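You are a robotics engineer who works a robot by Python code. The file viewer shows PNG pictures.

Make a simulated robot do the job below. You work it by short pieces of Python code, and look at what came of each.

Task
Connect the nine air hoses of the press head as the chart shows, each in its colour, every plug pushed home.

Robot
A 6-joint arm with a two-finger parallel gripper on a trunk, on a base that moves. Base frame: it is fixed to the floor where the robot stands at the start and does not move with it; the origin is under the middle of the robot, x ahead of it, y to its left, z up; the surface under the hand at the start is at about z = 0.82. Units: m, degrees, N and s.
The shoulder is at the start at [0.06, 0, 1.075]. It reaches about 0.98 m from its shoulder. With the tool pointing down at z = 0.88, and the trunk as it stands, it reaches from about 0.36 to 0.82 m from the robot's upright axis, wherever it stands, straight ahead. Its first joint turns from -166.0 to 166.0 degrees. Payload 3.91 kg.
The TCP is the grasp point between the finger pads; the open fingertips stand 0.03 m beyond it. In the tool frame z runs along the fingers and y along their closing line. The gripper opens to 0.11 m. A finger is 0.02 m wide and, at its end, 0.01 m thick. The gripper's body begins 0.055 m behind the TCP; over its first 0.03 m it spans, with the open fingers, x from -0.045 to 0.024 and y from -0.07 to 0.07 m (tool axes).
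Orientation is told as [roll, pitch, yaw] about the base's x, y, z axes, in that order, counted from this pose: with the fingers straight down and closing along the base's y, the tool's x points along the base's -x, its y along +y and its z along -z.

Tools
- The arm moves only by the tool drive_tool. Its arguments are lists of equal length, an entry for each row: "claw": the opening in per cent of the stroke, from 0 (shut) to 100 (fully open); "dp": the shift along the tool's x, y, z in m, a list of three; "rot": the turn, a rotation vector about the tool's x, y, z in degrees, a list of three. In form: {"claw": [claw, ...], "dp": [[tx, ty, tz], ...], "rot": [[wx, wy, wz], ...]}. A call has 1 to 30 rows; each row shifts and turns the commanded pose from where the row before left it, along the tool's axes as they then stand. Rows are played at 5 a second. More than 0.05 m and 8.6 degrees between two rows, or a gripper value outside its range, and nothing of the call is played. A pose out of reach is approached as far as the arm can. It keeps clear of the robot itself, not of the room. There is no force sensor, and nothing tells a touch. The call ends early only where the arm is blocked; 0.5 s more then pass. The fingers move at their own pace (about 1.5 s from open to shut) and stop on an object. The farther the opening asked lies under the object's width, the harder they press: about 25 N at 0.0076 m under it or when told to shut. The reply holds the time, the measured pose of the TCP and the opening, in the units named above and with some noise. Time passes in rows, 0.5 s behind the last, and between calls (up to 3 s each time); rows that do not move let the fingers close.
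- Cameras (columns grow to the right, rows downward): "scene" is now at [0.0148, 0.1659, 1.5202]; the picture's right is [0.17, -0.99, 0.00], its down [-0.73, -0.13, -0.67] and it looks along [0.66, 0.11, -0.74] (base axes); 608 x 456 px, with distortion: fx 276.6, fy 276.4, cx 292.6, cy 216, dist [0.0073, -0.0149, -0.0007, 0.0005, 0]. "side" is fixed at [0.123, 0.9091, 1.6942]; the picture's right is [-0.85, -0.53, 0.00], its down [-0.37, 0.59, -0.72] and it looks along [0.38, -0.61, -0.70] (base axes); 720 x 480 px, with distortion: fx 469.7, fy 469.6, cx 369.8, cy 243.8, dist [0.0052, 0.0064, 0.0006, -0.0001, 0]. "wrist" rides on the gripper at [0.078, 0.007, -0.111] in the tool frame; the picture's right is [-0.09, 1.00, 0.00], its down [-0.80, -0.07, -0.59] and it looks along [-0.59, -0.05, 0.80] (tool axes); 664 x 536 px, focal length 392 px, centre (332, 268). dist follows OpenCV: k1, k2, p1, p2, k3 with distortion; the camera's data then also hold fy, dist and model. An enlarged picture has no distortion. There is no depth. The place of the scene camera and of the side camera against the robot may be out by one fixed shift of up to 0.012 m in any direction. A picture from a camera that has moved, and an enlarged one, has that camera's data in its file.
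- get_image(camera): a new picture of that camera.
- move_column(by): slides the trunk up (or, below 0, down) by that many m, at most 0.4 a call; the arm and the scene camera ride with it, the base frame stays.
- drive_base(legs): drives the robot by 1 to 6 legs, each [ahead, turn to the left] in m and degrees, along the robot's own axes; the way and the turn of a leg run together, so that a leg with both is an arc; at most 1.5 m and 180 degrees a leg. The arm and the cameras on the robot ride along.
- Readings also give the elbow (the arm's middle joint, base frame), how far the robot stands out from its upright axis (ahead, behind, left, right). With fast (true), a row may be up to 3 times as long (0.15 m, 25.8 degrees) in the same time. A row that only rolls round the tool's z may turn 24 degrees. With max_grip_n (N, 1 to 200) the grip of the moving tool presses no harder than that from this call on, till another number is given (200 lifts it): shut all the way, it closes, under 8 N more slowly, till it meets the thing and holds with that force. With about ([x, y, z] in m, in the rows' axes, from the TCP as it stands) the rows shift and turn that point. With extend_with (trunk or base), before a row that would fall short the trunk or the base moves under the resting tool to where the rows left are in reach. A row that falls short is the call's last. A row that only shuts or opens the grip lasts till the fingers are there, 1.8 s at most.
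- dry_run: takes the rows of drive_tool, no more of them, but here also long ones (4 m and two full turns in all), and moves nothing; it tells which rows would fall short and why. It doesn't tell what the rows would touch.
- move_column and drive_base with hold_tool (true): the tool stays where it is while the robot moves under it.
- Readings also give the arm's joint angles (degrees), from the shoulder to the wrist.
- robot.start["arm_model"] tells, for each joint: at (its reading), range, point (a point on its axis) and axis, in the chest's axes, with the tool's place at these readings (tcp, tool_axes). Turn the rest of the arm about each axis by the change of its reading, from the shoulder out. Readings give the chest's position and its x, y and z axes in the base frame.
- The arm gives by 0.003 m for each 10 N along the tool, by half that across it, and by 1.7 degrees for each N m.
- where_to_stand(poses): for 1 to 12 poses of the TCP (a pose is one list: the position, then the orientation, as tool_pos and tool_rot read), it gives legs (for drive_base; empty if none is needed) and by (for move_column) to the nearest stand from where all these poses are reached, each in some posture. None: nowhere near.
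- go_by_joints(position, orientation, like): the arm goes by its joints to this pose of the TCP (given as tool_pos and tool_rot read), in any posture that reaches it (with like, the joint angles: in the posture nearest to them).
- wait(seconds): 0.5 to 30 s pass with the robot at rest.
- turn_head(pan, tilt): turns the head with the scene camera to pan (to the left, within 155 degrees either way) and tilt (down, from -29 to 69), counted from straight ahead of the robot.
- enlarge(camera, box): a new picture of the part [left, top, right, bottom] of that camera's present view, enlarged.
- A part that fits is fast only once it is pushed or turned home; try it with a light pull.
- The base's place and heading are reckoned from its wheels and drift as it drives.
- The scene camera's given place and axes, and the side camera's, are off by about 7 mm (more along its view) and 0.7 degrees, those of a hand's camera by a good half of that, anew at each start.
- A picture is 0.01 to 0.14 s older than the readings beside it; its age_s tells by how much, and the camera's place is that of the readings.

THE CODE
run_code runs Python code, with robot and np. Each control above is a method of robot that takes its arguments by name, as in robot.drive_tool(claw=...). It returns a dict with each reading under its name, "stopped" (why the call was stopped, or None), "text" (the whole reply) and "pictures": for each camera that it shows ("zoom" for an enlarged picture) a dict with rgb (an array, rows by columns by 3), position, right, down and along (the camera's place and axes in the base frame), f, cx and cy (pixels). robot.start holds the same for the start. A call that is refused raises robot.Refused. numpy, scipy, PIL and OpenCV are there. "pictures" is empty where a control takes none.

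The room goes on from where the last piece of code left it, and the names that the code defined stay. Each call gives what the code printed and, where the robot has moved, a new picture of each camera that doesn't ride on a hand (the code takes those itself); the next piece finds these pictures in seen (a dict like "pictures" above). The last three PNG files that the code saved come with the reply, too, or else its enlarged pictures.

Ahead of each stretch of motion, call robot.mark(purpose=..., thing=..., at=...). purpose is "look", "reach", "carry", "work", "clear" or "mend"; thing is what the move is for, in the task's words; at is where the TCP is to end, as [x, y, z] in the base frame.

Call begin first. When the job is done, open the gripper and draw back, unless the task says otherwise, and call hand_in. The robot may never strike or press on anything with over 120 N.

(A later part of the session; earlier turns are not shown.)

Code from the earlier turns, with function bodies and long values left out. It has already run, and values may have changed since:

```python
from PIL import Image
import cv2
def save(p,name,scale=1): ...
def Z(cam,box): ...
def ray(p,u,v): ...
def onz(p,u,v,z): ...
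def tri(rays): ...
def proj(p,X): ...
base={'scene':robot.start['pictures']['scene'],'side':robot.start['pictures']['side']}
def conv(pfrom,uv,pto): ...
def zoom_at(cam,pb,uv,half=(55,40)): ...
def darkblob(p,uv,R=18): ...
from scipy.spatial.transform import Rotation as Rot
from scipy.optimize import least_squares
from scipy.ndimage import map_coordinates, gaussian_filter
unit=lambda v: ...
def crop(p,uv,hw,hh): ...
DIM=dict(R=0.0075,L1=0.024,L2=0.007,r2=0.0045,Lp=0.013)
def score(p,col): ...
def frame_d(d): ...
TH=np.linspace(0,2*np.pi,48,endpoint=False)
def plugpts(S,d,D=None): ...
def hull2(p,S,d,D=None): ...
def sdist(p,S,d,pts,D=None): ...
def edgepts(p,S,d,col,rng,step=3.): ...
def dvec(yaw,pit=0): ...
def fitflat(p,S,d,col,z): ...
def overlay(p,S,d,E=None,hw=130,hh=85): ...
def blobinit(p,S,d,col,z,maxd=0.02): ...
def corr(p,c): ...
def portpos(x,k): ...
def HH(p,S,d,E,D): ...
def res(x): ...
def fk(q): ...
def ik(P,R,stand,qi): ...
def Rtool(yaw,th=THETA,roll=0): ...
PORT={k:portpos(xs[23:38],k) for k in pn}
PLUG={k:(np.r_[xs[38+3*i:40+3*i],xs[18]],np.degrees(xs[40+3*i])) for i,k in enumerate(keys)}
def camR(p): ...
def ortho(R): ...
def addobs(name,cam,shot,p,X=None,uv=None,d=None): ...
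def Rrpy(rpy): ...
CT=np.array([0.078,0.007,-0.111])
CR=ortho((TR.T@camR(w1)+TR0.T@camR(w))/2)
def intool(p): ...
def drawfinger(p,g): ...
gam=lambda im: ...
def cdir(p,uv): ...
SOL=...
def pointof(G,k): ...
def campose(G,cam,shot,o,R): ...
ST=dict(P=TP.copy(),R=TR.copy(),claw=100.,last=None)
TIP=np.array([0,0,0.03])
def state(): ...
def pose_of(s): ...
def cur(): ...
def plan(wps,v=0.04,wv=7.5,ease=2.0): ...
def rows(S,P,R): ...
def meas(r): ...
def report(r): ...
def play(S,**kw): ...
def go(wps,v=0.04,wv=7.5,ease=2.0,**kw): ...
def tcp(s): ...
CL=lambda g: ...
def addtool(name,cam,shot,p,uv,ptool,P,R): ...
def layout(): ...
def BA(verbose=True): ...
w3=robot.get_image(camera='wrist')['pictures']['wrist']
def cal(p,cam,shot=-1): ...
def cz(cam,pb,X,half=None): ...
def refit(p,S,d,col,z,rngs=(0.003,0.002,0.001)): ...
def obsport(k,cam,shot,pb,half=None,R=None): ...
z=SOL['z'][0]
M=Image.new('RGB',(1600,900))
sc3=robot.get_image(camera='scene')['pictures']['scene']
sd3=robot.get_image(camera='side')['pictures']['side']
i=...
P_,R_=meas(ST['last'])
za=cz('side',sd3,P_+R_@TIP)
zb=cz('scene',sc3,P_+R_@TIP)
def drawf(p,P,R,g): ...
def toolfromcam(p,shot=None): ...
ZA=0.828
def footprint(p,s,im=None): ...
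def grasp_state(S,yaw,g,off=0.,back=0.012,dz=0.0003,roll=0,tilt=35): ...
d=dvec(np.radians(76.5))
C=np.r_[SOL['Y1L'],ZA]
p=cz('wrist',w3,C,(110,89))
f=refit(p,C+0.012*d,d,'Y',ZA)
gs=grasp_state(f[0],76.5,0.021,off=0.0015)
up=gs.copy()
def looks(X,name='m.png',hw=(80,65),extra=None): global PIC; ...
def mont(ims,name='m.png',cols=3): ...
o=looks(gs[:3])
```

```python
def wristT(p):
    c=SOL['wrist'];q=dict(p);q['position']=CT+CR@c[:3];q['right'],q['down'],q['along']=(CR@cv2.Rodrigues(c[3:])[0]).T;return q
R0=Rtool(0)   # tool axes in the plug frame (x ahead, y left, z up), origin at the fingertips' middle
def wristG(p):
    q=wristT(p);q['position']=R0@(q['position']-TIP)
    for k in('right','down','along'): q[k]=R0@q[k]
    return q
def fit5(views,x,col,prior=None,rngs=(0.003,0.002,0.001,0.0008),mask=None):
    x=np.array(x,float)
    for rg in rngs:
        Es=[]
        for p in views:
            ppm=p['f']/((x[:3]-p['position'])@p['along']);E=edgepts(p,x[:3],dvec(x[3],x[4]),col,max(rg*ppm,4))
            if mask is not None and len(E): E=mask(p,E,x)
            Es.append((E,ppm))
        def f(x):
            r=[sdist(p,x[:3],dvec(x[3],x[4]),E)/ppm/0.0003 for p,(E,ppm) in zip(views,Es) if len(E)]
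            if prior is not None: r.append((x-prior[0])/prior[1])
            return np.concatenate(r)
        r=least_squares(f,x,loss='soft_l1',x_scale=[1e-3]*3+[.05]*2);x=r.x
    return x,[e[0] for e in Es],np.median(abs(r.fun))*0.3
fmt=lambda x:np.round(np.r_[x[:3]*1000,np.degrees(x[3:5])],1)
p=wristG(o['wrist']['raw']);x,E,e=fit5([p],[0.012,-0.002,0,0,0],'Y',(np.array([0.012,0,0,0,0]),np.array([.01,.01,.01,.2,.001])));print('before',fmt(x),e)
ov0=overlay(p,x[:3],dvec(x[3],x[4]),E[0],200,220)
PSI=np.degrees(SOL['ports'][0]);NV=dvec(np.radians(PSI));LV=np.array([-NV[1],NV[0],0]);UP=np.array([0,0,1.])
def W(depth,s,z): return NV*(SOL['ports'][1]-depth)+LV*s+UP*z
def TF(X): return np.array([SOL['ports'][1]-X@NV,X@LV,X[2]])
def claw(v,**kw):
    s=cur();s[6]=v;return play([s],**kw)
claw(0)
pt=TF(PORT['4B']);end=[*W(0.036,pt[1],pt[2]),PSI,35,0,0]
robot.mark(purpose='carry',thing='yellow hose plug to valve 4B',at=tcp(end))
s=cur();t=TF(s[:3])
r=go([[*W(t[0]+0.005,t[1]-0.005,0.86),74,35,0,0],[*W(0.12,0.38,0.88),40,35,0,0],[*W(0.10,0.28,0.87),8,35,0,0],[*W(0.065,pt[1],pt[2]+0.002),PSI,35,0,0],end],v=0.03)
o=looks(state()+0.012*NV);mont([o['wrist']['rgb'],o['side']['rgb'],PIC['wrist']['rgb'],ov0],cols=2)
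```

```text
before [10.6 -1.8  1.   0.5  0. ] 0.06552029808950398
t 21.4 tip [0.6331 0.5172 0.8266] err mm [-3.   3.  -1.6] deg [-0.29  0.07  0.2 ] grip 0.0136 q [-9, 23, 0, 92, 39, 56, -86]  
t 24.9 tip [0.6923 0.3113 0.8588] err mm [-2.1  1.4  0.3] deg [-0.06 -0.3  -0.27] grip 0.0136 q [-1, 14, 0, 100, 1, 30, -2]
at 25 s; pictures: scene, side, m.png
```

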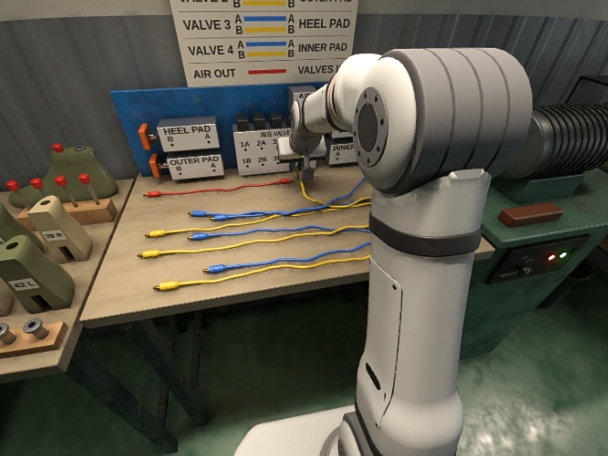

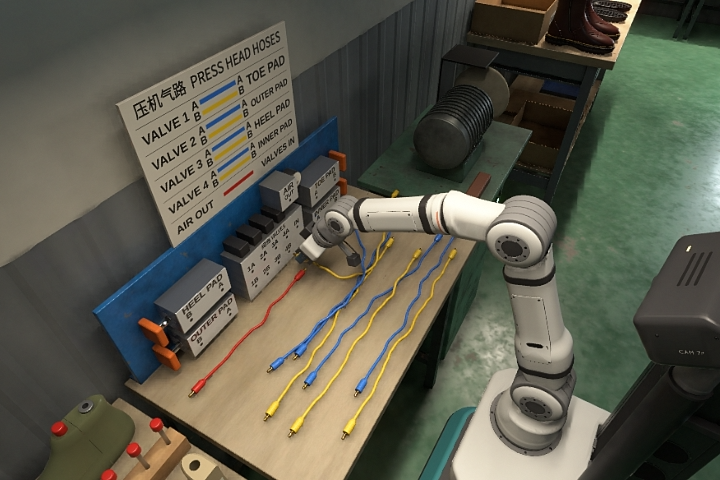

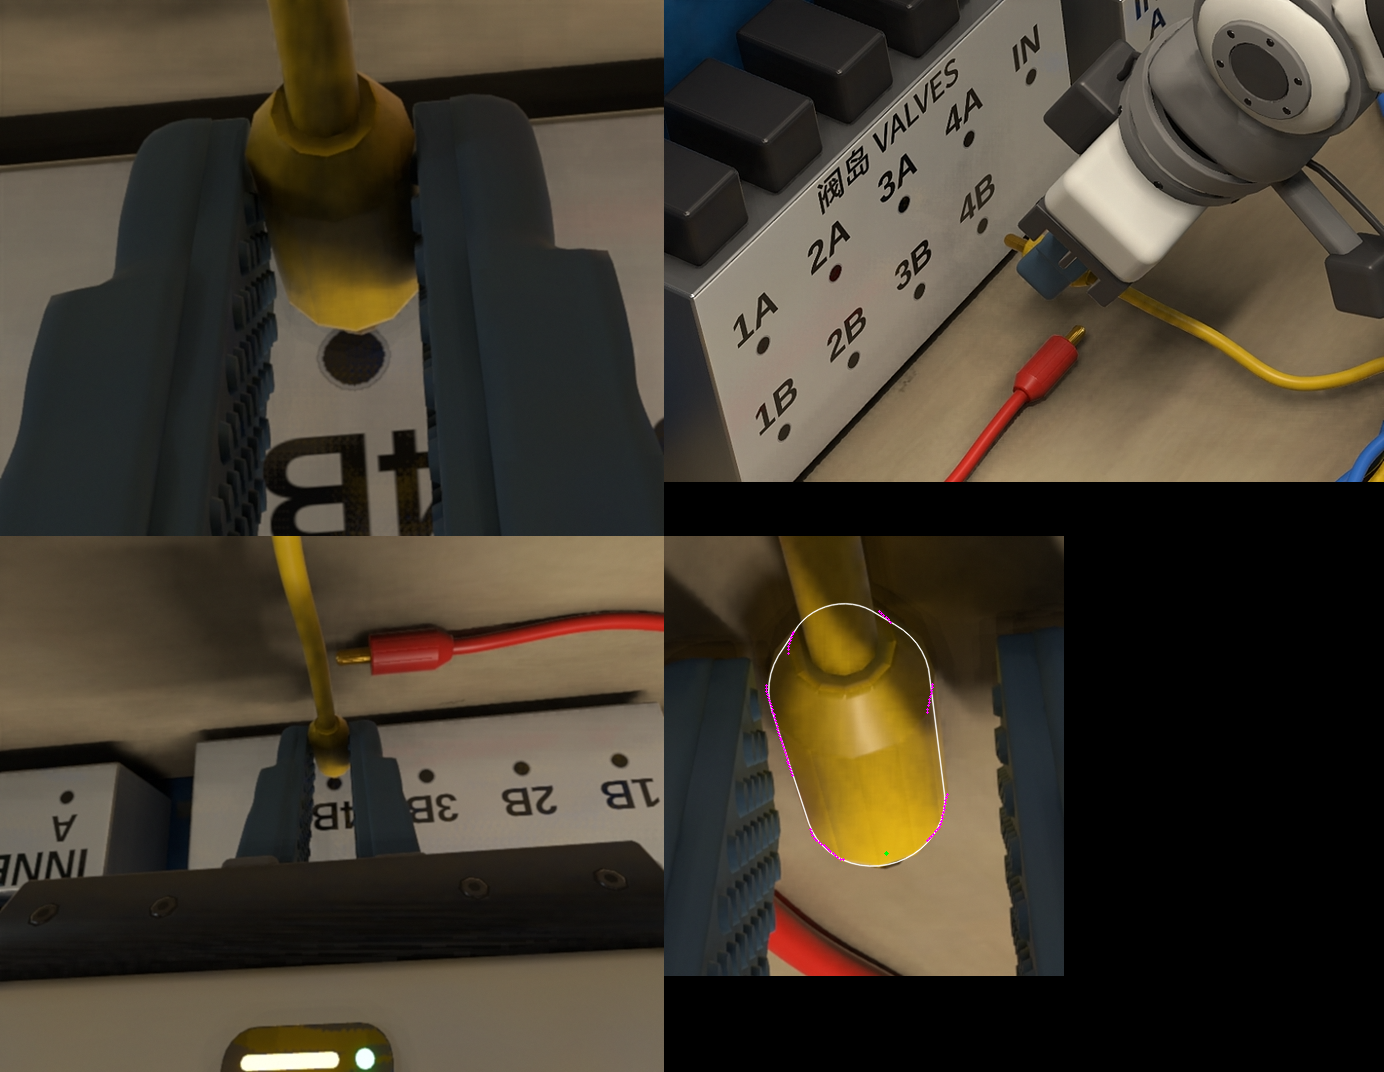

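```python
def circfit(p,X,rad=0.0036):
    # port centre from its rim; returns pixel of the centre
    ppm=p['f']/((X-p['position'])@p['along']);g=gaussian_filter(p['rgb'].astype(float).mean(2),0.8)
    th=np.linspace(0,2*np.pi,72,endpoint=False);U=np.outer(np.cos(th),LV)+np.outer(np.sin(th),UP)
    sy=score(p,'Y');sb=score(p,'B');sr=score(p,'R');colr=np.maximum(np.maximum(sy,sr),sb-0.25)
    # coarse search
    best=None
    for a_ in np.arange(-0.004,0.0041,0.0004):
        for b_ in np.arange(-0.004,0.0041,0.0004):
            c=X+a_*LV+b_*UP;qi=proj(p,c+U*(rad-0.0007));qo=proj(p,c+U*(rad+0.0007))
            v=np.clip(map_coordinates(g,qo.T[::-1],order=1,mode='nearest')-map_coordinates(g,qi.T[::-1],order=1,mode='nearest'),-20,60).sum()
            if best is None or v>best[0]: best=(v,c)
    c=best[1];rr=np.arange(-0.0009,0.00091,0.00005)
    for it in range(2):
        pts=[]
        for u in U:
            q=proj(p,c+np.outer(rad+rr,u));pr=map_coordinates(g,q.T[::-1],order=1,mode='nearest')
            lo,hi=pr[:4].mean(),pr[-4:].mean()
            if hi<1.5*lo or hi-lo<20 or map_coordinates(colr,q[-1:].T[::-1],order=1,mode='nearest')[0]>0.45: continue
            i=np.argmax(pr>(lo+hi)/2)
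            if i>0: pts.append(c+(rad+np.interp((lo+hi)/2,pr[i-1:i+1],rr[i-1:i+1]))*u)
        if len(pts)<15: return None
        pts=np.array(pts)
        r=least_squares(lambda y:np.r_[np.linalg.norm(pts-(c+y[0]*LV+y[1]*UP),axis=1)-y[2],(y[2]-rad)*2],[0,0,rad],loss='cauchy',f_scale=0.0001,x_scale=1e-3)
        c=c+r.x[0]*LV+r.x[1]*UP
    return c,r.x[2],pts
def wports(names,shot):
    out={}
    for k in names:
        p=cz('wrist',PIC['wrist'],PORT[k],(55,45))
        if p is None: continue
        f=circfit(p,PORT[k])
        if f is None: print(k,'not seen');continue
        out[k]=(p,f);print(k,'ds,dz',np.round([(f[0]-PORT[k])@LV*1000,(f[0]-PORT[k])[2]*1000],2),'r',round(f[1]*1000,2),len(f[2]))
        if shot is not None: addobs(k,'wrist',shot,p['raw'],uv=proj(p,f[0]))
    return out
wp=wports(['4B','3B','2B','1B','IA'],4)
BA()
PSI=np.degrees(SOL['ports'][0]);NV=dvec(np.radians(PSI));LV=np.array([-NV[1],NV[0],0])
pw=wristG(o['wrist']['raw'])
for pri in ([.01,.003,.01,.05,.3],[.01,.003,.01,.05,.001]):
    x,E,e=fit5([pw],[0.0106,0,0.001,0,0],'Y',(np.array([0.0106,0,0.001,0,0]),np.array(pri)));print('wrist',fmt(x),e)
ov=overlay(pw,x[:3],dvec(x[3],x[4]),E[0],200,220)
Pt,Rt=toolfromcam(PIC['wrist'],4);print('tool vs cmd',(Pt+Rt@TIP-state())*1000,np.degrees(Rot.from_matrix(Rt@ST['R'].T).as_rotvec()))
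G2W=lambda v,Pt,Rt:Pt+Rt@(R0.T@v+TIP)
S=G2W(x[:3],Pt,Rt);d=Rt@R0.T@dvec(x[3],x[4])
print('tip',TF(S+0.0135*d),'port',TF(PORT['4B']))
def tiny(cam,X,n=20):
    H,Wd=PIC[cam]['rgb'].shape[:2];return cz(cam,PIC[cam],X,(int(n*Wd/H),n))
ps=tiny('side',S);pc=tiny('scene',S)
mont([ov,overlay(ps,S,d,None,300,220),overlay(pc,S,d,None,300,220)])
```

```text
4B ds,dz [-0.08  0.35] r 3.56 60
3B ds,dz [-0.03  0.35] r 3.57 72
2B ds,dz [0.03 0.3 ] r 3.57 72
1B ds,dz [0.17 0.3 ] r 3.58 72
IA ds,dz [0.12 0.49] r 3.55 72
cost 30.9 390 max [1.3 1.3 1.3 1.7 1.7] [335 337 133 237 132]
side [ 3.1315 10.6826 -9.529 ] [ 0.5563  0.2638 -0.3752] sd [1.3 0.8 1.3]
scene [-4.6043  8.7335 -5.1421] [ 0.5366  0.3709 -0.4139] sd [1.2 1.  1.2]
wrist [1.1498 1.1473 7.6484] [-0.0789 -0.3826  0.3045] sd [0.3 0.4 0.5]
ep [-0.0113  0.0006  0.001 ] fing [0.0097 0.0007 0.0301] z [0.8285] [0.0006]
yaw 3.6232181893545654 [0.7485 0.5783 0.4886 0.3969 0.3531 0.3092 0.2654 0.2216 0.1298 0.0401 0.9383 0.8545 0.8586 0.9084] sd [0.0016 0.0009 0.0011 0.0006] AO [0.7484 0.2346 1.0021]
wrist [ 5.5  0.3  3.  -0.2 -2.9] 0.0793222433695204
wrist [ 9.8  0.2  1.4  0.5 -0. ] 0.09292922718579398
tool vs cmd [-1.9843  1.6913 -0.285 ] [ 0.0357 -0.2579 -0.2692]
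tip [0.0145 0.2675 0.8597] port [-0.      0.2654  0.8586]
at 25 s; pictures: m.png
```

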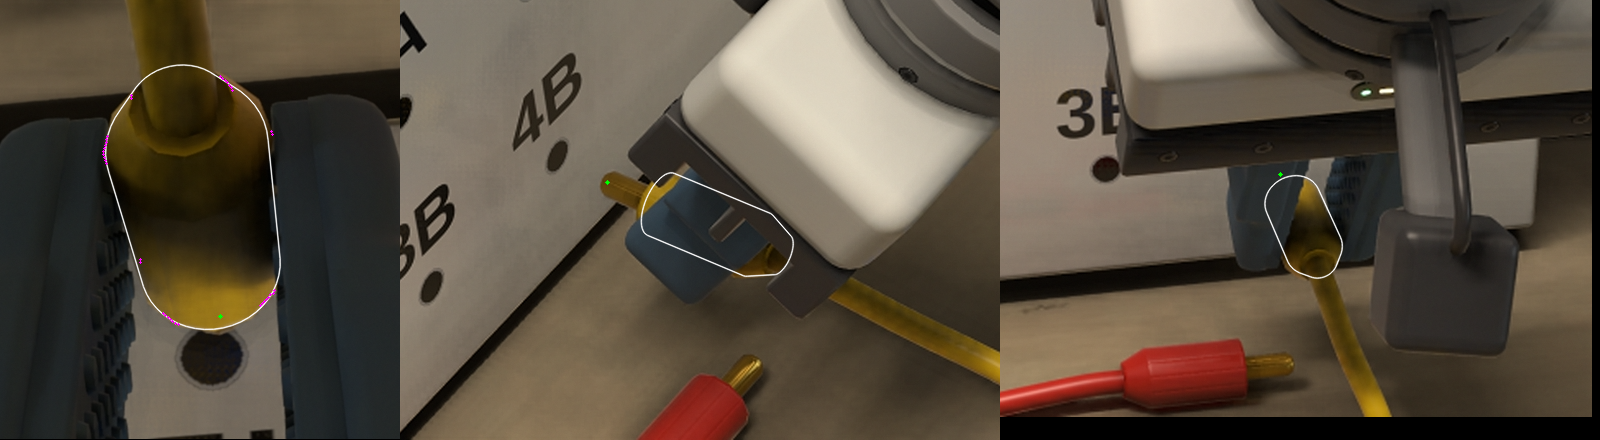

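```python
DIM['Lp']=0.014
HX=np.array([0.0104,0.0002,0.0012,0,0])
def toolpose(names,verbose=False):
    # tool pose from the hand camera's data, shifted so that the ports it sees fall on the panel model
    Pt,Rt=toolfromcam(PIC['wrist']);o_,Rc=campose(SOL,'wrist',-1,PIC['wrist']['position'],ortho(camR(PIC['wrist'])))
    D=[]
    for k in names:
        p=cz('wrist',PIC['wrist'],PORT[k],(55,45))
        f=None if p is None else circfit(p,PORT[k])
        if f is not None and abs(f[1]-0.00357)<0.0002 and len(f[2])>25: D.append((k,unit(f[0]-o_)))
    def res(y):
        R=cv2.Rodrigues(y[3:])[0]
        return np.concatenate([np.cross(PORT[k]-o_-y[:3],R@d)/0.00012 for k,d in D]+[y[:3]/0.0006,y[3:]/np.radians(0.08)])
    r=least_squares(res,np.zeros(6),x_scale=1e-3,loss='soft_l1');y=r.x;R=cv2.Rodrigues(y[3:])[0]
    print('ports',[k for k,_ in D],'shift',np.round(y[:3]*1000,2),'cost',round(r.cost,1))
    return o_+y[:3]+R@(Pt-o_),R@Rt
def plugW(x,Pt,Rt): return G2W(x[:3],Pt,Rt),Rt@R0.T@dvec(x[3],x[4])
def inspect(port,names,x=None,name='m.png'):
    global PIC
    x=HX if x is None else x
    PIC={c:robot.get_image(camera=c)['pictures'][c] for c in('wrist','side','scene')}
    Pt,Rt=toolpose(names);S,d=plugW(x,Pt,Rt);e=TF(S+DIM['Lp']*d)-TF(PORT[port])
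    print('pin tip depth,left,up mm',np.round(e*1000,1),'shoulder',np.round((TF(S)-TF(PORT[port]))*1000,1),'yaw,pitch',np.round([np.degrees(np.arctan2(d@LV,d@NV)),np.degrees(np.arcsin(d[2]))],1),'hand-cmd',np.round((TF(Pt+Rt@TIP)-TF(state()))*1000,1))
    zw=Z('wrist',[272,160,392,257]);pw=wristG(zw)
    ims=[overlay(dict(pw,rgb=gam(pw['rgb'])),x[:3],dvec(x[3],x[4]),None,230,250)]
    for c in('side','scene'):
        p=tiny(c,S);ims.append(overlay(p,S,d,None,280,220))
    mont(ims,name);return Pt,Rt,e,pw
S,d=plugW(HX,Pt,Rt);e=TF(S+DIM['Lp']*d)-TF(PORT['4B']);print(e)
def shift(depth=0,left=0,up=0,claw=None,s=None):
    s=cur() if s is None else s.copy();s[:3]+=-depth*NV+left*LV+up*UP
    if claw is not None: s[6]=claw
    return s
s=shift(0.003-e[0],-e[1],-e[2]);s[3]+=0.25;s[4]-=0.25
robot.mark(purpose='work',thing='push yellow plug into valve 4B',at=tcp(shift(-0.017,s=s)))
r=go([s],v=0.006,ease=1)
Pt,Rt,e,pw=inspect('4B',['3B','2B','1B','IA'])
```

```text
[0.0135 0.0019 0.0009]
t 25.9 tip [0.7029 0.31   0.8587] err mm [-1.9  1.2  1.2] deg [0.16 0.06 0.15] grip 0.0135 q [0, 16, 0, 98, 3, 32, -4]  
ports ['3B', '2B', '1B', 'IA'] shift [-1.14  0.11  0.6 ] cost 2.7
pin tip depth,left,up mm [ 3.7 -0.9  1.2] shoulder [17.7 -0.9  1.2] yaw,pitch [ 0.2 -0.2] hand-cmd [2.6 0.7 1.1]
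at 26 s; pictures: scene, side, m.png
```

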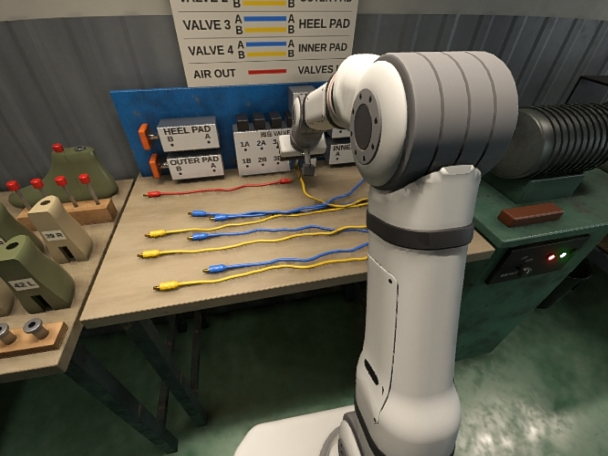

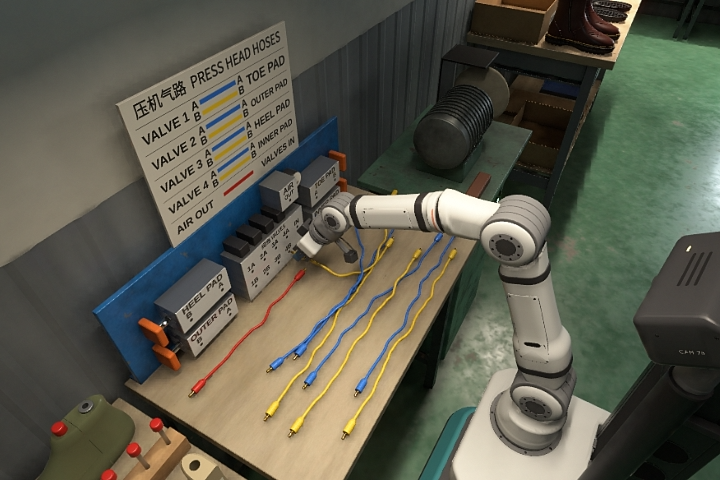

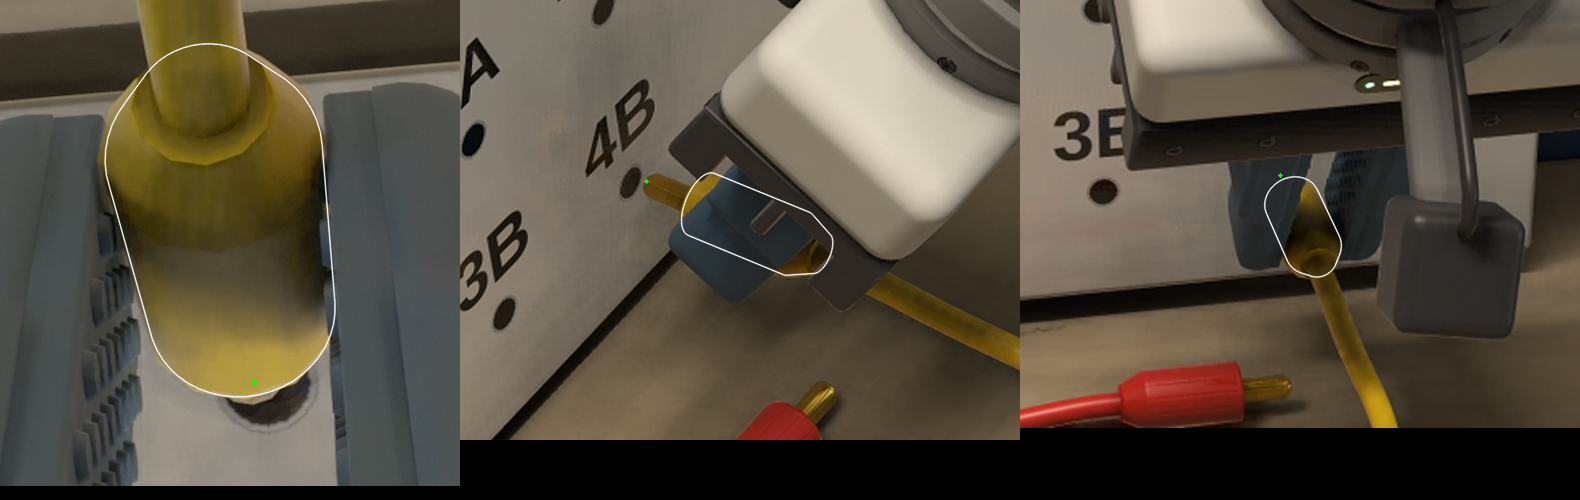

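```python
s1_=shift(-0.002,0.0008,-0.0012);s2_=shift(-0.010,0.0008,-0.0012)
r=go([s1_,s2_],v=0.003,ease=0.5)
Pt,Rt,e,pw=inspect('4B',['3B','2B','1B','IA'])
```

```text
t 27.4 tip [0.7123 0.3114 0.8579] err mm [-2.4  1.2  1.6] deg [ 0.07  0.25 -0.  ] grip 0.0135 q [0, 17, 0, 96, 2, 32, -4]  
ports ['3B', '2B', '1B', 'IA'] shift [-0.54 -0.07 -0.  ] cost 0.9
pin tip depth,left,up mm [-6.4  0.1  0.3] shoulder [7.6 0.1 0.4] yaw,pitch [ 0.3 -0.4] hand-cmd [2.5 0.9 1.5]
at 27 s; pictures: scene, side, m.png
```

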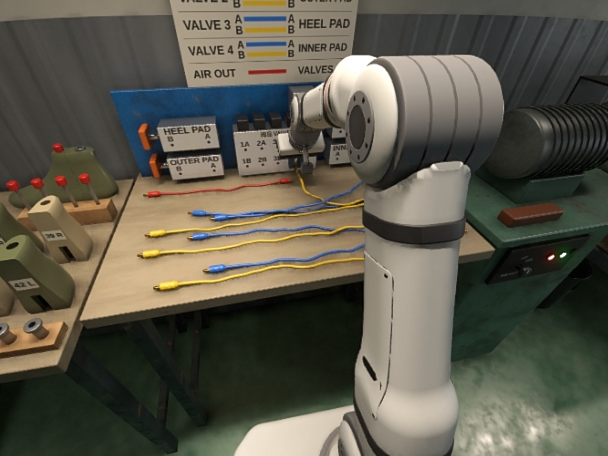

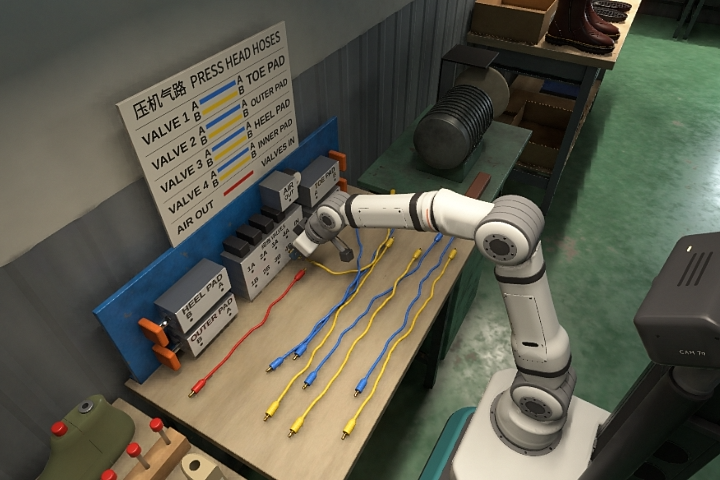

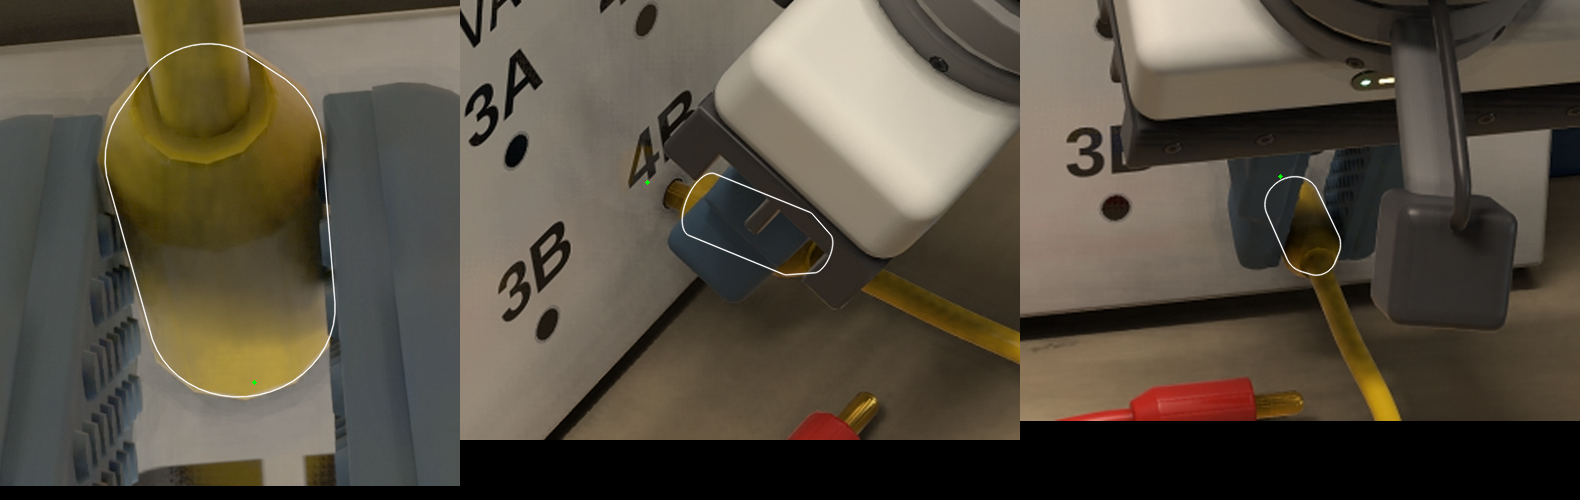

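```python
r=go([shift(-0.0076-0.003,0,-0.0002)],v=0.004,ease=0.5)
Pt,Rt,e,pw=inspect('4B',['3B','2B','1B','IA'])
```

```text
t 28.5 tip [0.7199 0.3114 0.8579] err mm [-5.3  0.8  1.9] deg [-0.19  0.34 -0.17] grip 0.0135 q [0, 19, 0, 94, 1, 33, -3]  
ports ['3B', '2B', 'IA'] shift [-1.41  0.63  0.56] cost 2.9
pin tip depth,left,up mm [-13.4   0.2   0.3] shoulder [0.6 0.2 0.4] yaw,pitch [ 0.1 -0.6] hand-cmd [6.1 1.1 1.8]
at 28 s; pictures: scene, side, m.png
```

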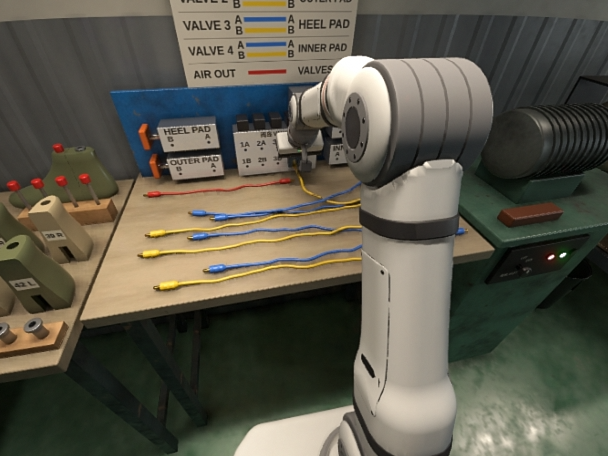

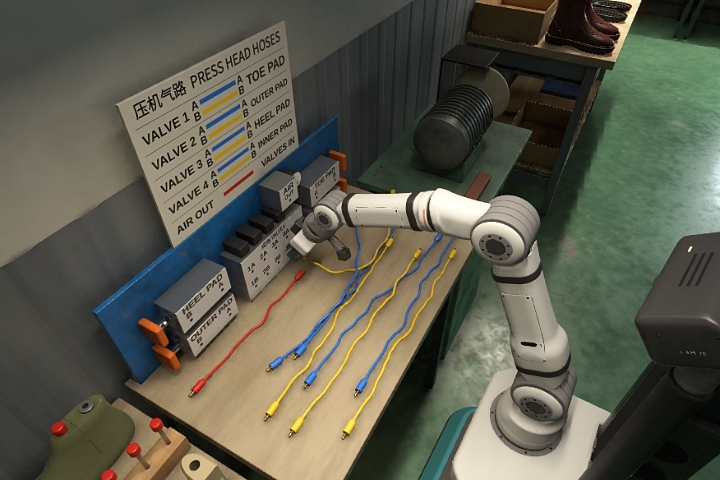

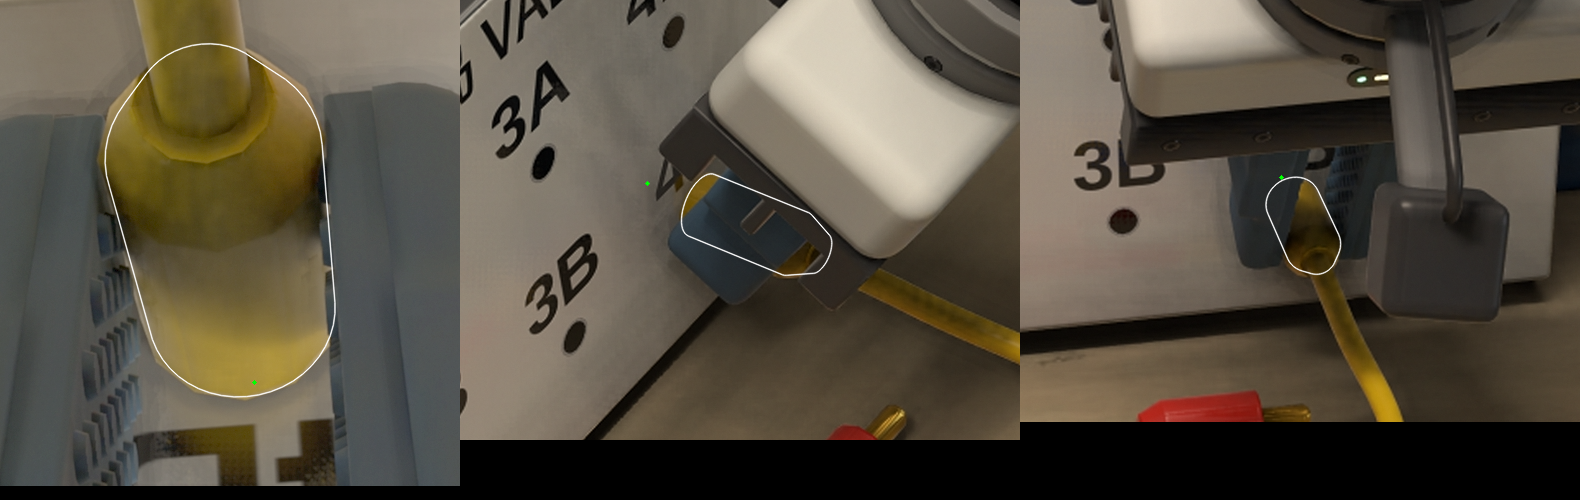

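```python
def sideshot(X):
    pb=robot.get_image(camera='side')['pictures']['side'];return cz('side',pb,X,(60,40))
def track(p0,p1,X,h=14):
    g0=p0['rgb'].astype(np.float32).mean(2);g1=p1['rgb'].astype(np.float32).mean(2);u,v=np.round(proj(p0,X)).astype(int)
    k=4;T=cv2.resize(g0[v-h:v+h,u-h:u+h],None,fx=k,fy=k,interpolation=cv2.INTER_CUBIC);m=14
    I=cv2.resize(g1[v-h-m:v+h+m,u-h-m:u+h+m],None,fx=k,fy=k,interpolation=cv2.INTER_CUBIC)
    c=cv2.matchTemplate(I,T,cv2.TM_CCOEFF_NORMED);j,i=np.unravel_index(c.argmax(),c.shape);dd=np.array([i/k-m,j/k-m])
    a_=(proj(p0,X-0.001*NV)-proj(p0,X));return round(float(dd@a_/(a_@a_)),2),dd,round(float(c.max()),2)
X4=PORT['4B']-0.004*NV+0.005*LV
pA=sideshot(X4)
r=go([shift(-0.002)],v=0.004,ease=0.5);pB=sideshot(X4);print('moved out by mm',track(pA,pB,X4))
r=go([shift(0.0056+0.0015)],v=0.004,ease=0.5);pC=sideshot(X4);print('moved out by mm',track(pA,pC,X4))
Pt,Rt,e,pw=inspect('4B',['3B','2B','1B','IA'])
```

```text
t 28.9 tip [0.7199 0.3115 0.858 ] err mm [-7.1  0.6  2.1] deg [-0.13  0.74 -0.02] grip 0.0135 q [0, 19, 0, 94, 1, 34, -3]  
moved out by mm (-0.26, array([-0.5 , -0.25]), 0.98)
t 29.6 tip [0.7199 0.3113 0.8579] err mm [-0.4  1.   1.7] deg [-0.24 -0.07 -0.23] grip 0.0135 q [0, 18, 0, 95, 2, 32, -3]  
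moved out by mm (-0.15, array([-0.25, -0.25]), 0.99)
ports ['3B', '2B', 'IA'] shift [-1.3  -0.55 -0.34] cost 2.2
pin tip depth,left,up mm [-13.4   0.2   0.5] shoulder [0.6 0.2 0.5] yaw,pitch [ 0.1 -0.2] hand-cmd [1.  1.1 1.7]
at 30 s; pictures: scene, side, m.png
```

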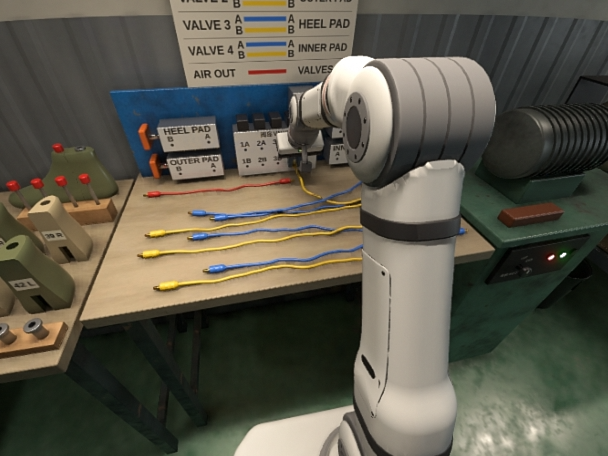

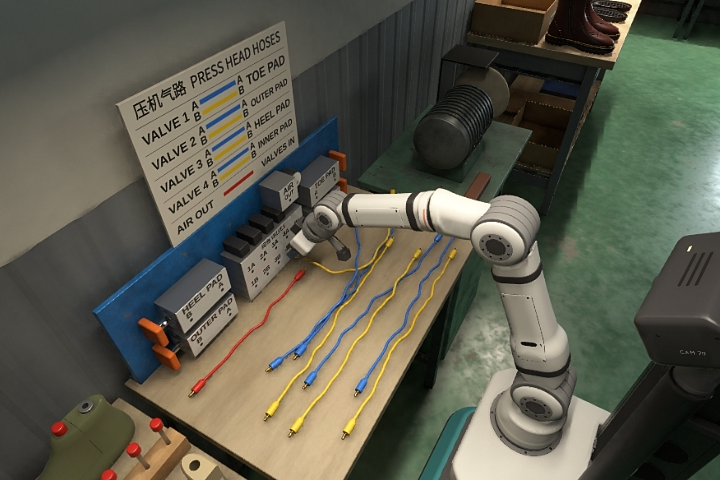

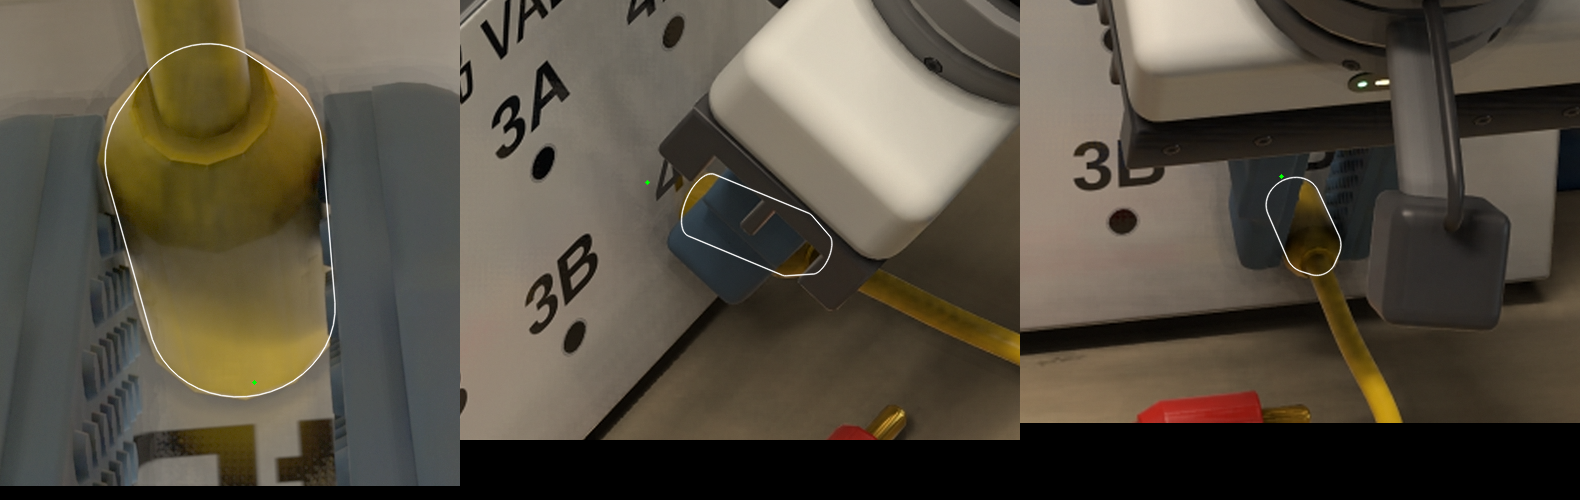

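```python
r=go([shift(0.0015)],v=0.004,ease=0.5);pC=sideshot(X4);print('moved out by mm',track(pA,pC,X4))
b1=Z('side',[230,170,480,390]);save(b1,'b.png',1.5)
```

```text
t 30.1 tip [0.7199 0.3114 0.8577] err mm [1.  1.1 1.5] deg [ 0.02 -0.25 -0.06] grip 0.0135 q [0, 18, 0, 95, 2, 32, -3]  
moved out by mm (0.15, array([0.25, 0.25]), 0.98)
at 30 s; pictures: scene, side, b.png
```

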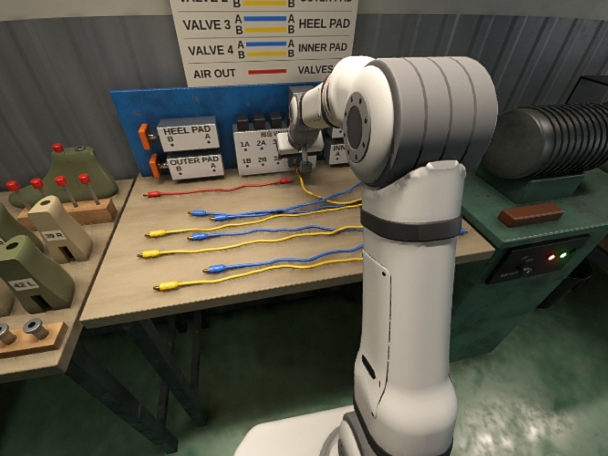

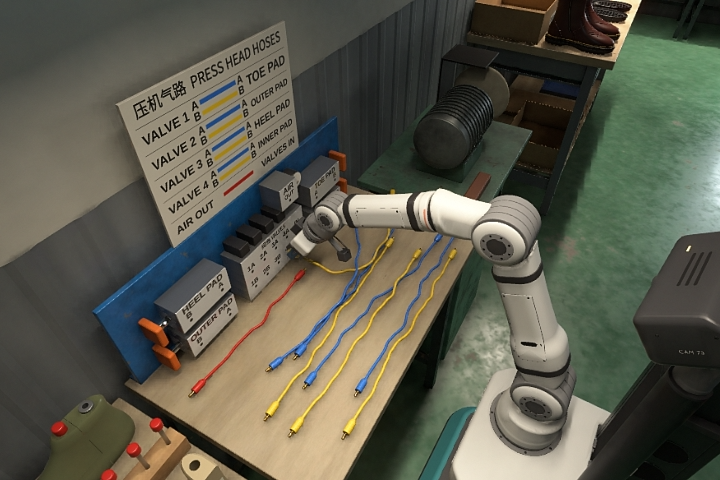

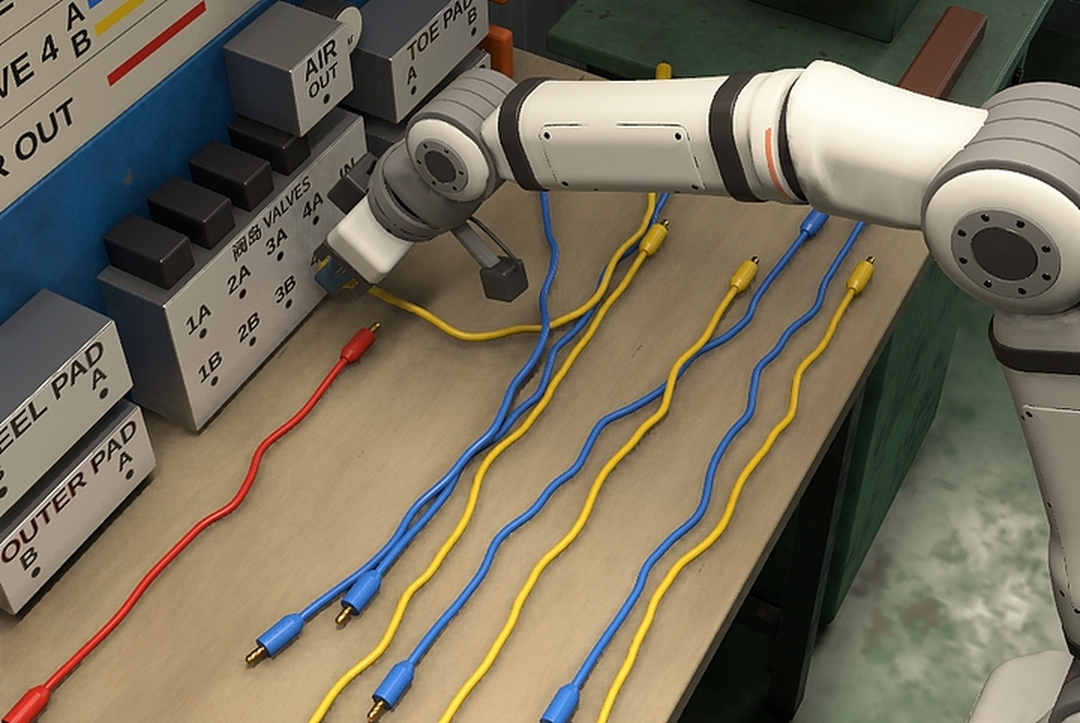

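```python
b2=Z('side',[350,160,440,250]);
sc=robot.get_image(camera='scene')['pictures']['scene']
print(TF(onz(cal(b1,'side'),663/1.5,70/1.5,ZA)),TF(onz(cal(b1,'side'),652/1.5,195/1.5,ZA)))
for uv in [(490,232),(420,208),(350,184),(126,382),(340,480)]: print(TF(onz(cal(base['side'],'side'),*uv,ZA-0.007)))
save(b2,'b.png',1.5)
```

```text
[ 0.0992 -0.1207  0.828 ] [0.1683 0.0371 0.828 ]
[ 0.4137 -0.0964  0.821 ]
[ 0.2014 -0.0972  0.821 ]
[-0.0363 -0.0981  0.821 ]
[-0.0926  0.7075  0.821 ]
[0.3886 0.6595 0.821 ]
at 30 s; pictures: b.png
```

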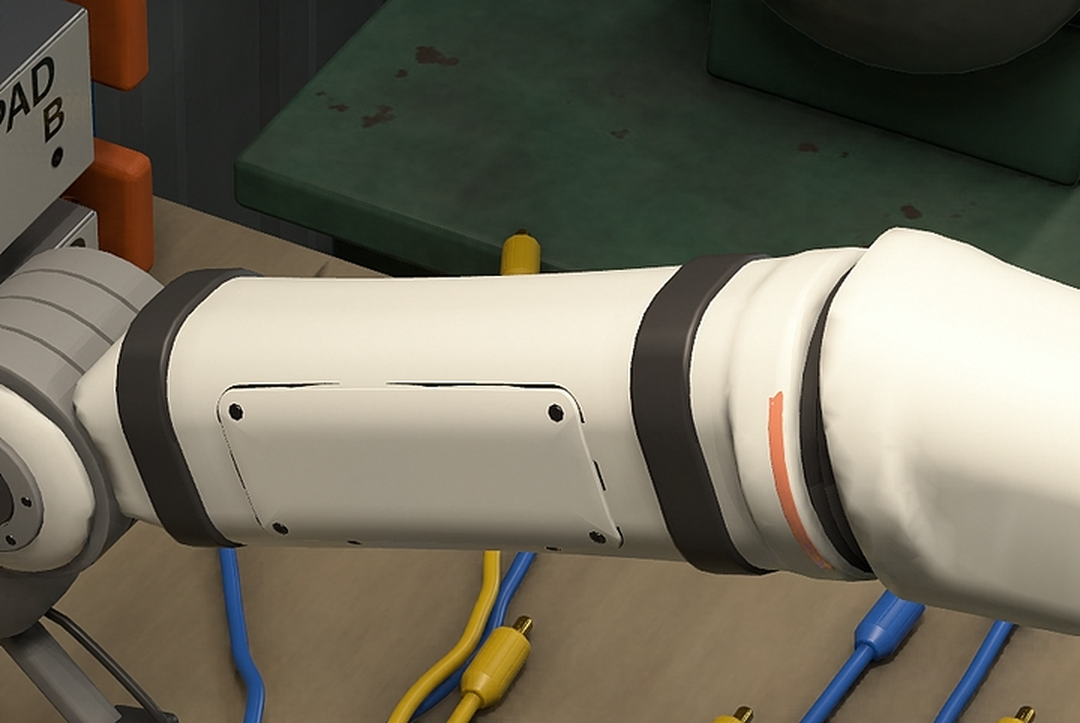

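```python
def release(g=0.028):
    s=shift(-0.002,claw=CL(g));return play([s,s,s])
robot.mark(purpose='clear',thing='yellow plug in valve 4B',at=tcp(shift(0.04,0,0.06)))
release()
end=[*W(0.108,-0.112,0.895),-60,35,0,CL(0.034)]
robot.mark(purpose='reach',thing='yellow hose, second plug',at=tcp(end))
r=go([shift(0.012,0,0.025),shift(0.04,-0.01,0.06),[*W(0.10,0.08,0.93),-30,35,0,CL(0.034)],end],v=0.045)
o=looks(W(0.105,-0.12,0.825),hw=(110,89));mont([o['wrist']['rgb'],o['side']['rgb'],PIC['wrist']['rgb'],cz('side',PIC['side'],PORT['4B'])['rgb']],cols=2)
```

```text
t 30.8 tip [0.7196 0.311  0.8571] err mm [-1.2  0.6  0.9] deg [ 0.09 -0.04 -0.2 ] grip 0.0283 q [0, 18, 0, 95, 2, 32, -3]  
t 34.0 tip [ 0.6452 -0.0699  0.8961] err mm [-1.2  1.4  1. ] deg [-0.05 -0.31 -0.03] grip 0.0333 q [27, 24, 0, 81, -26, 49, 48]
at 34 s; pictures: scene, side, m.png
```

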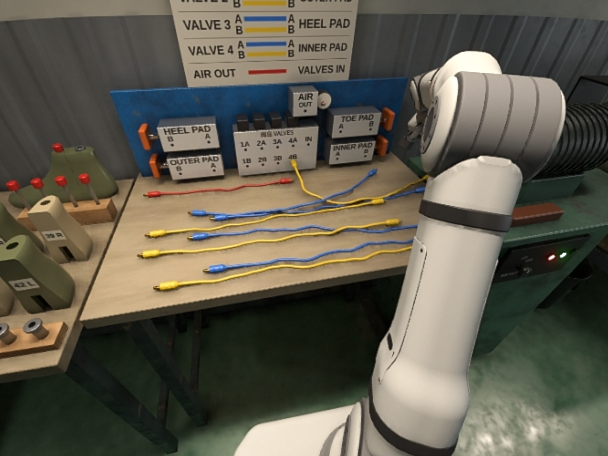

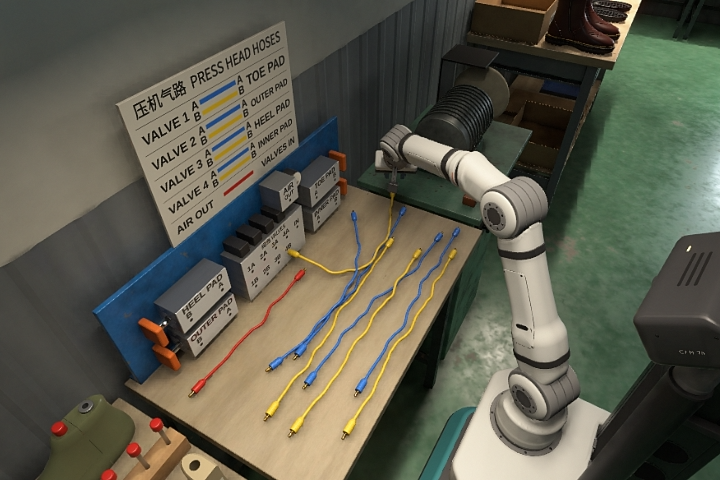

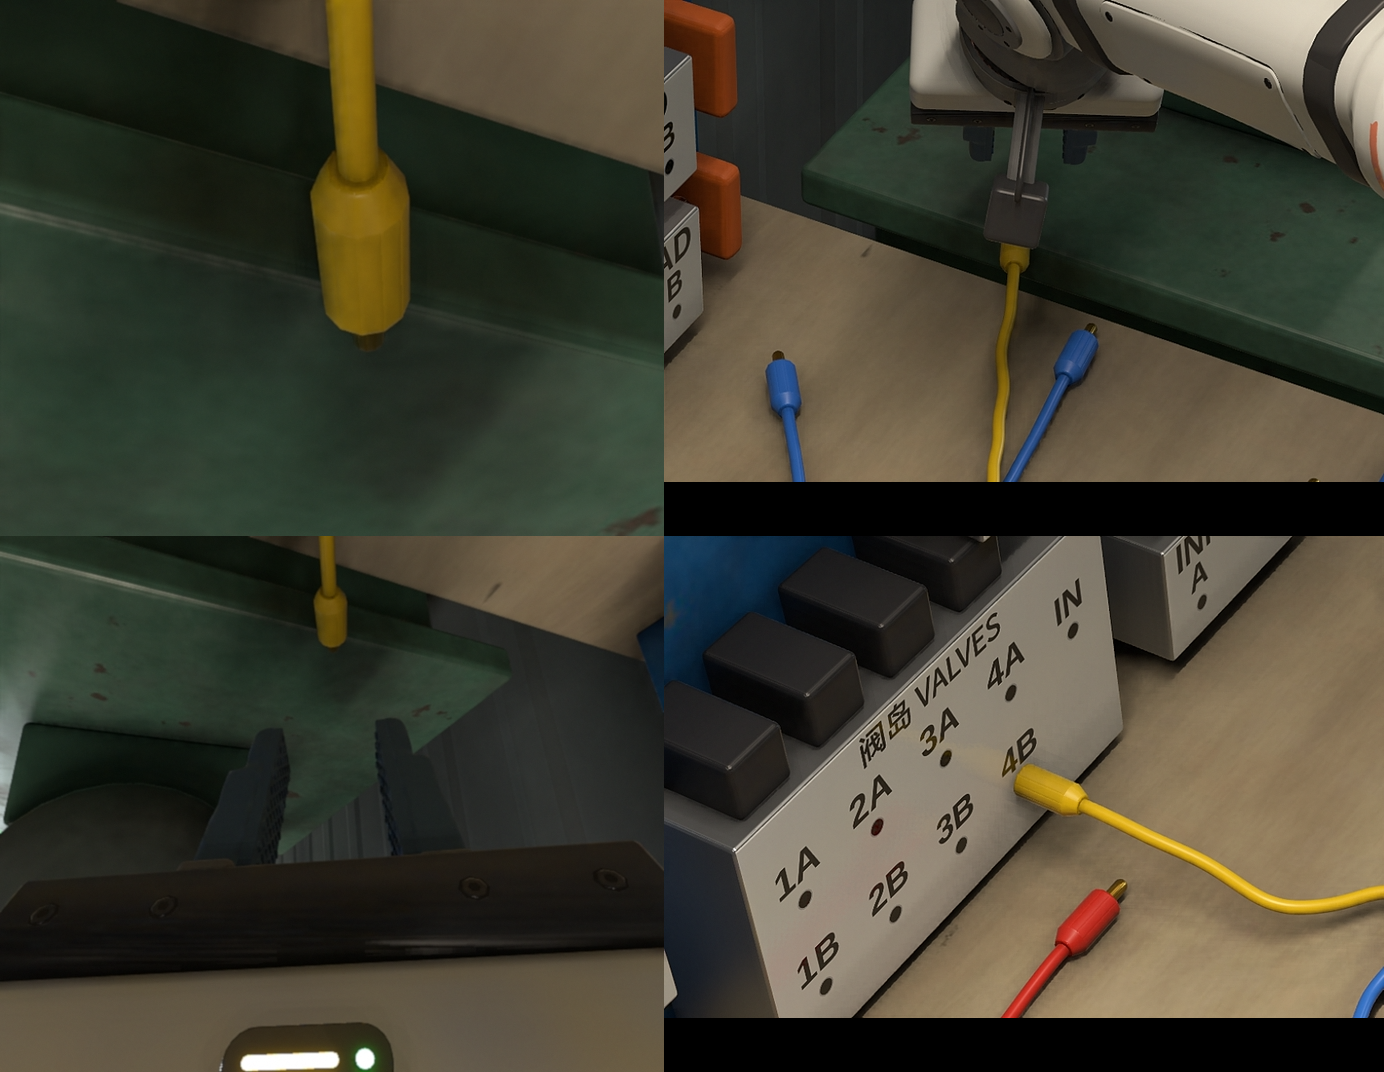

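```python
pw=o['wrist'];wc=cal(PIC['wrist'],'wrist')
print('green corner',TF(tri([ray(o['side'],808-664,163),ray(wc,506,650-536)])[0]))
S0=onz(pw,368,305,0.82)
x0=np.r_[S0,np.radians(-60),-0.1]
x,E,e=fit5([pw],x0,'Y',(x0,np.array([.02,.02,.02,.3,.3])),rngs=(0.004,0.003,0.002,0.001,0.0008));print(fmt(x),TF(x[:3]),e)
d=dvec(x[3],x[4]);print('tail',TF(x[:3]-0.03*d))
ps=cal(b2,'side')
mont([overlay(pw,x[:3],d,E[0],200,220),overlay(o['side'],x[:3],d,None,120,120),overlay(ps,x[:3],d,None,120,120)])
```

```text
green corner [-0.0294 -0.1369  0.8064]
[657.7 -84.9 825.3 -61.9 -10.3] [ 0.0974 -0.1263  0.8253] 0.0802326819552536
tail [ 0.1096 -0.0994  0.8307]
at 34 s; pictures: m.png
```

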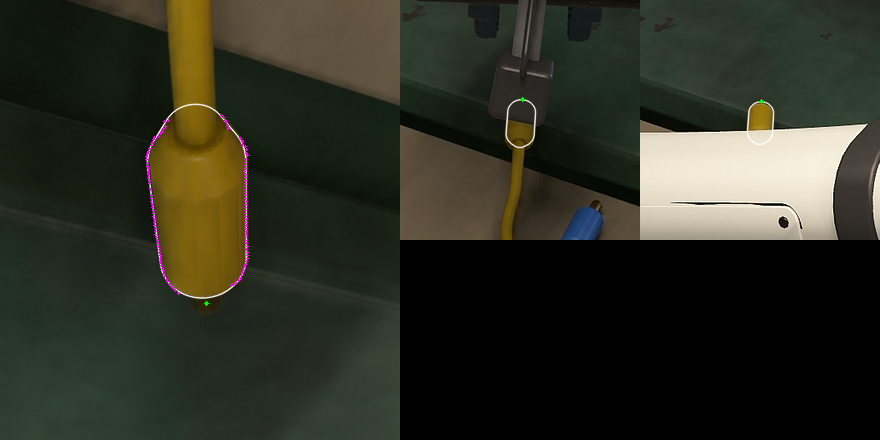

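```python
def wire(p,S,d,hw=200,hh=220,g=True,scale=1):
    im=gam(p['rgb']) if g else p['rgb'].copy()
    if scale!=1: im=cv2.resize(im,None,fx=scale,fy=scale,interpolation=cv2.INTER_CUBIC)
    u,v=frame_d(d);c=np.outer(np.cos(TH),u)+np.outer(np.sin(TH),v)
    for s_,r_ in((0,0.007),(-0.024,0.007),(-0.030,0.0044),(0.014,0.0016),(0.012,0.0029)):
        q=(proj(p,S+s_*d+r_*c)+.5)*scale-.5
        for pt in q[::2]: cv2.circle(im,tuple(int(t) for t in np.round(pt*16)),12,(255,255,255) if s_<=0 else (0,255,0),-1,cv2.LINE_AA,4)
    return crop({'rgb':im},(proj(p,S-0.01*d)+.5)*scale,hw,hh)
p2=cz('wrist',PIC['wrist'],x[:3]-0.01*d,(55,45))
ims=[]
for zt in (0.823,):
  for pit in (-5,-12,-20):
    def f(y):
        S=y[:3];dd=dvec(y[3],np.radians(pit));return np.r_[sdist(pw,S,dd,E[0])/2,((S-0.03*dd)[2]-zt)/0.0001]
    y=least_squares(f,x[:4],x_scale=[1e-3]*3+[.05],loss='soft_l1');print(pit,y.cost,TF(y.x[:3]),np.degrees(y.x[3]),TF(y.x[:3]-0.03*dvec(y.x[3],np.radians(pit))))
    ims.append(wire(p2,y.x[:3],dvec(y.x[3],np.radians(pit)),180,250))
mont(ims)
```

```text
-5 39.97151451184784 [ 0.0947 -0.1321  0.8205] -61.96285653848543 [ 0.1071 -0.1049  0.8231]
-12 90.37436797475779 [ 0.0967 -0.1278  0.8232] -61.75121789302256 [ 0.1089 -0.1011  0.8294]
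-20 227.37271810196256 [ 0.0985 -0.1238  0.8244] -61.72156166519227 [ 0.1103 -0.0982  0.8346]
at 34 s; pictures: m.png
```

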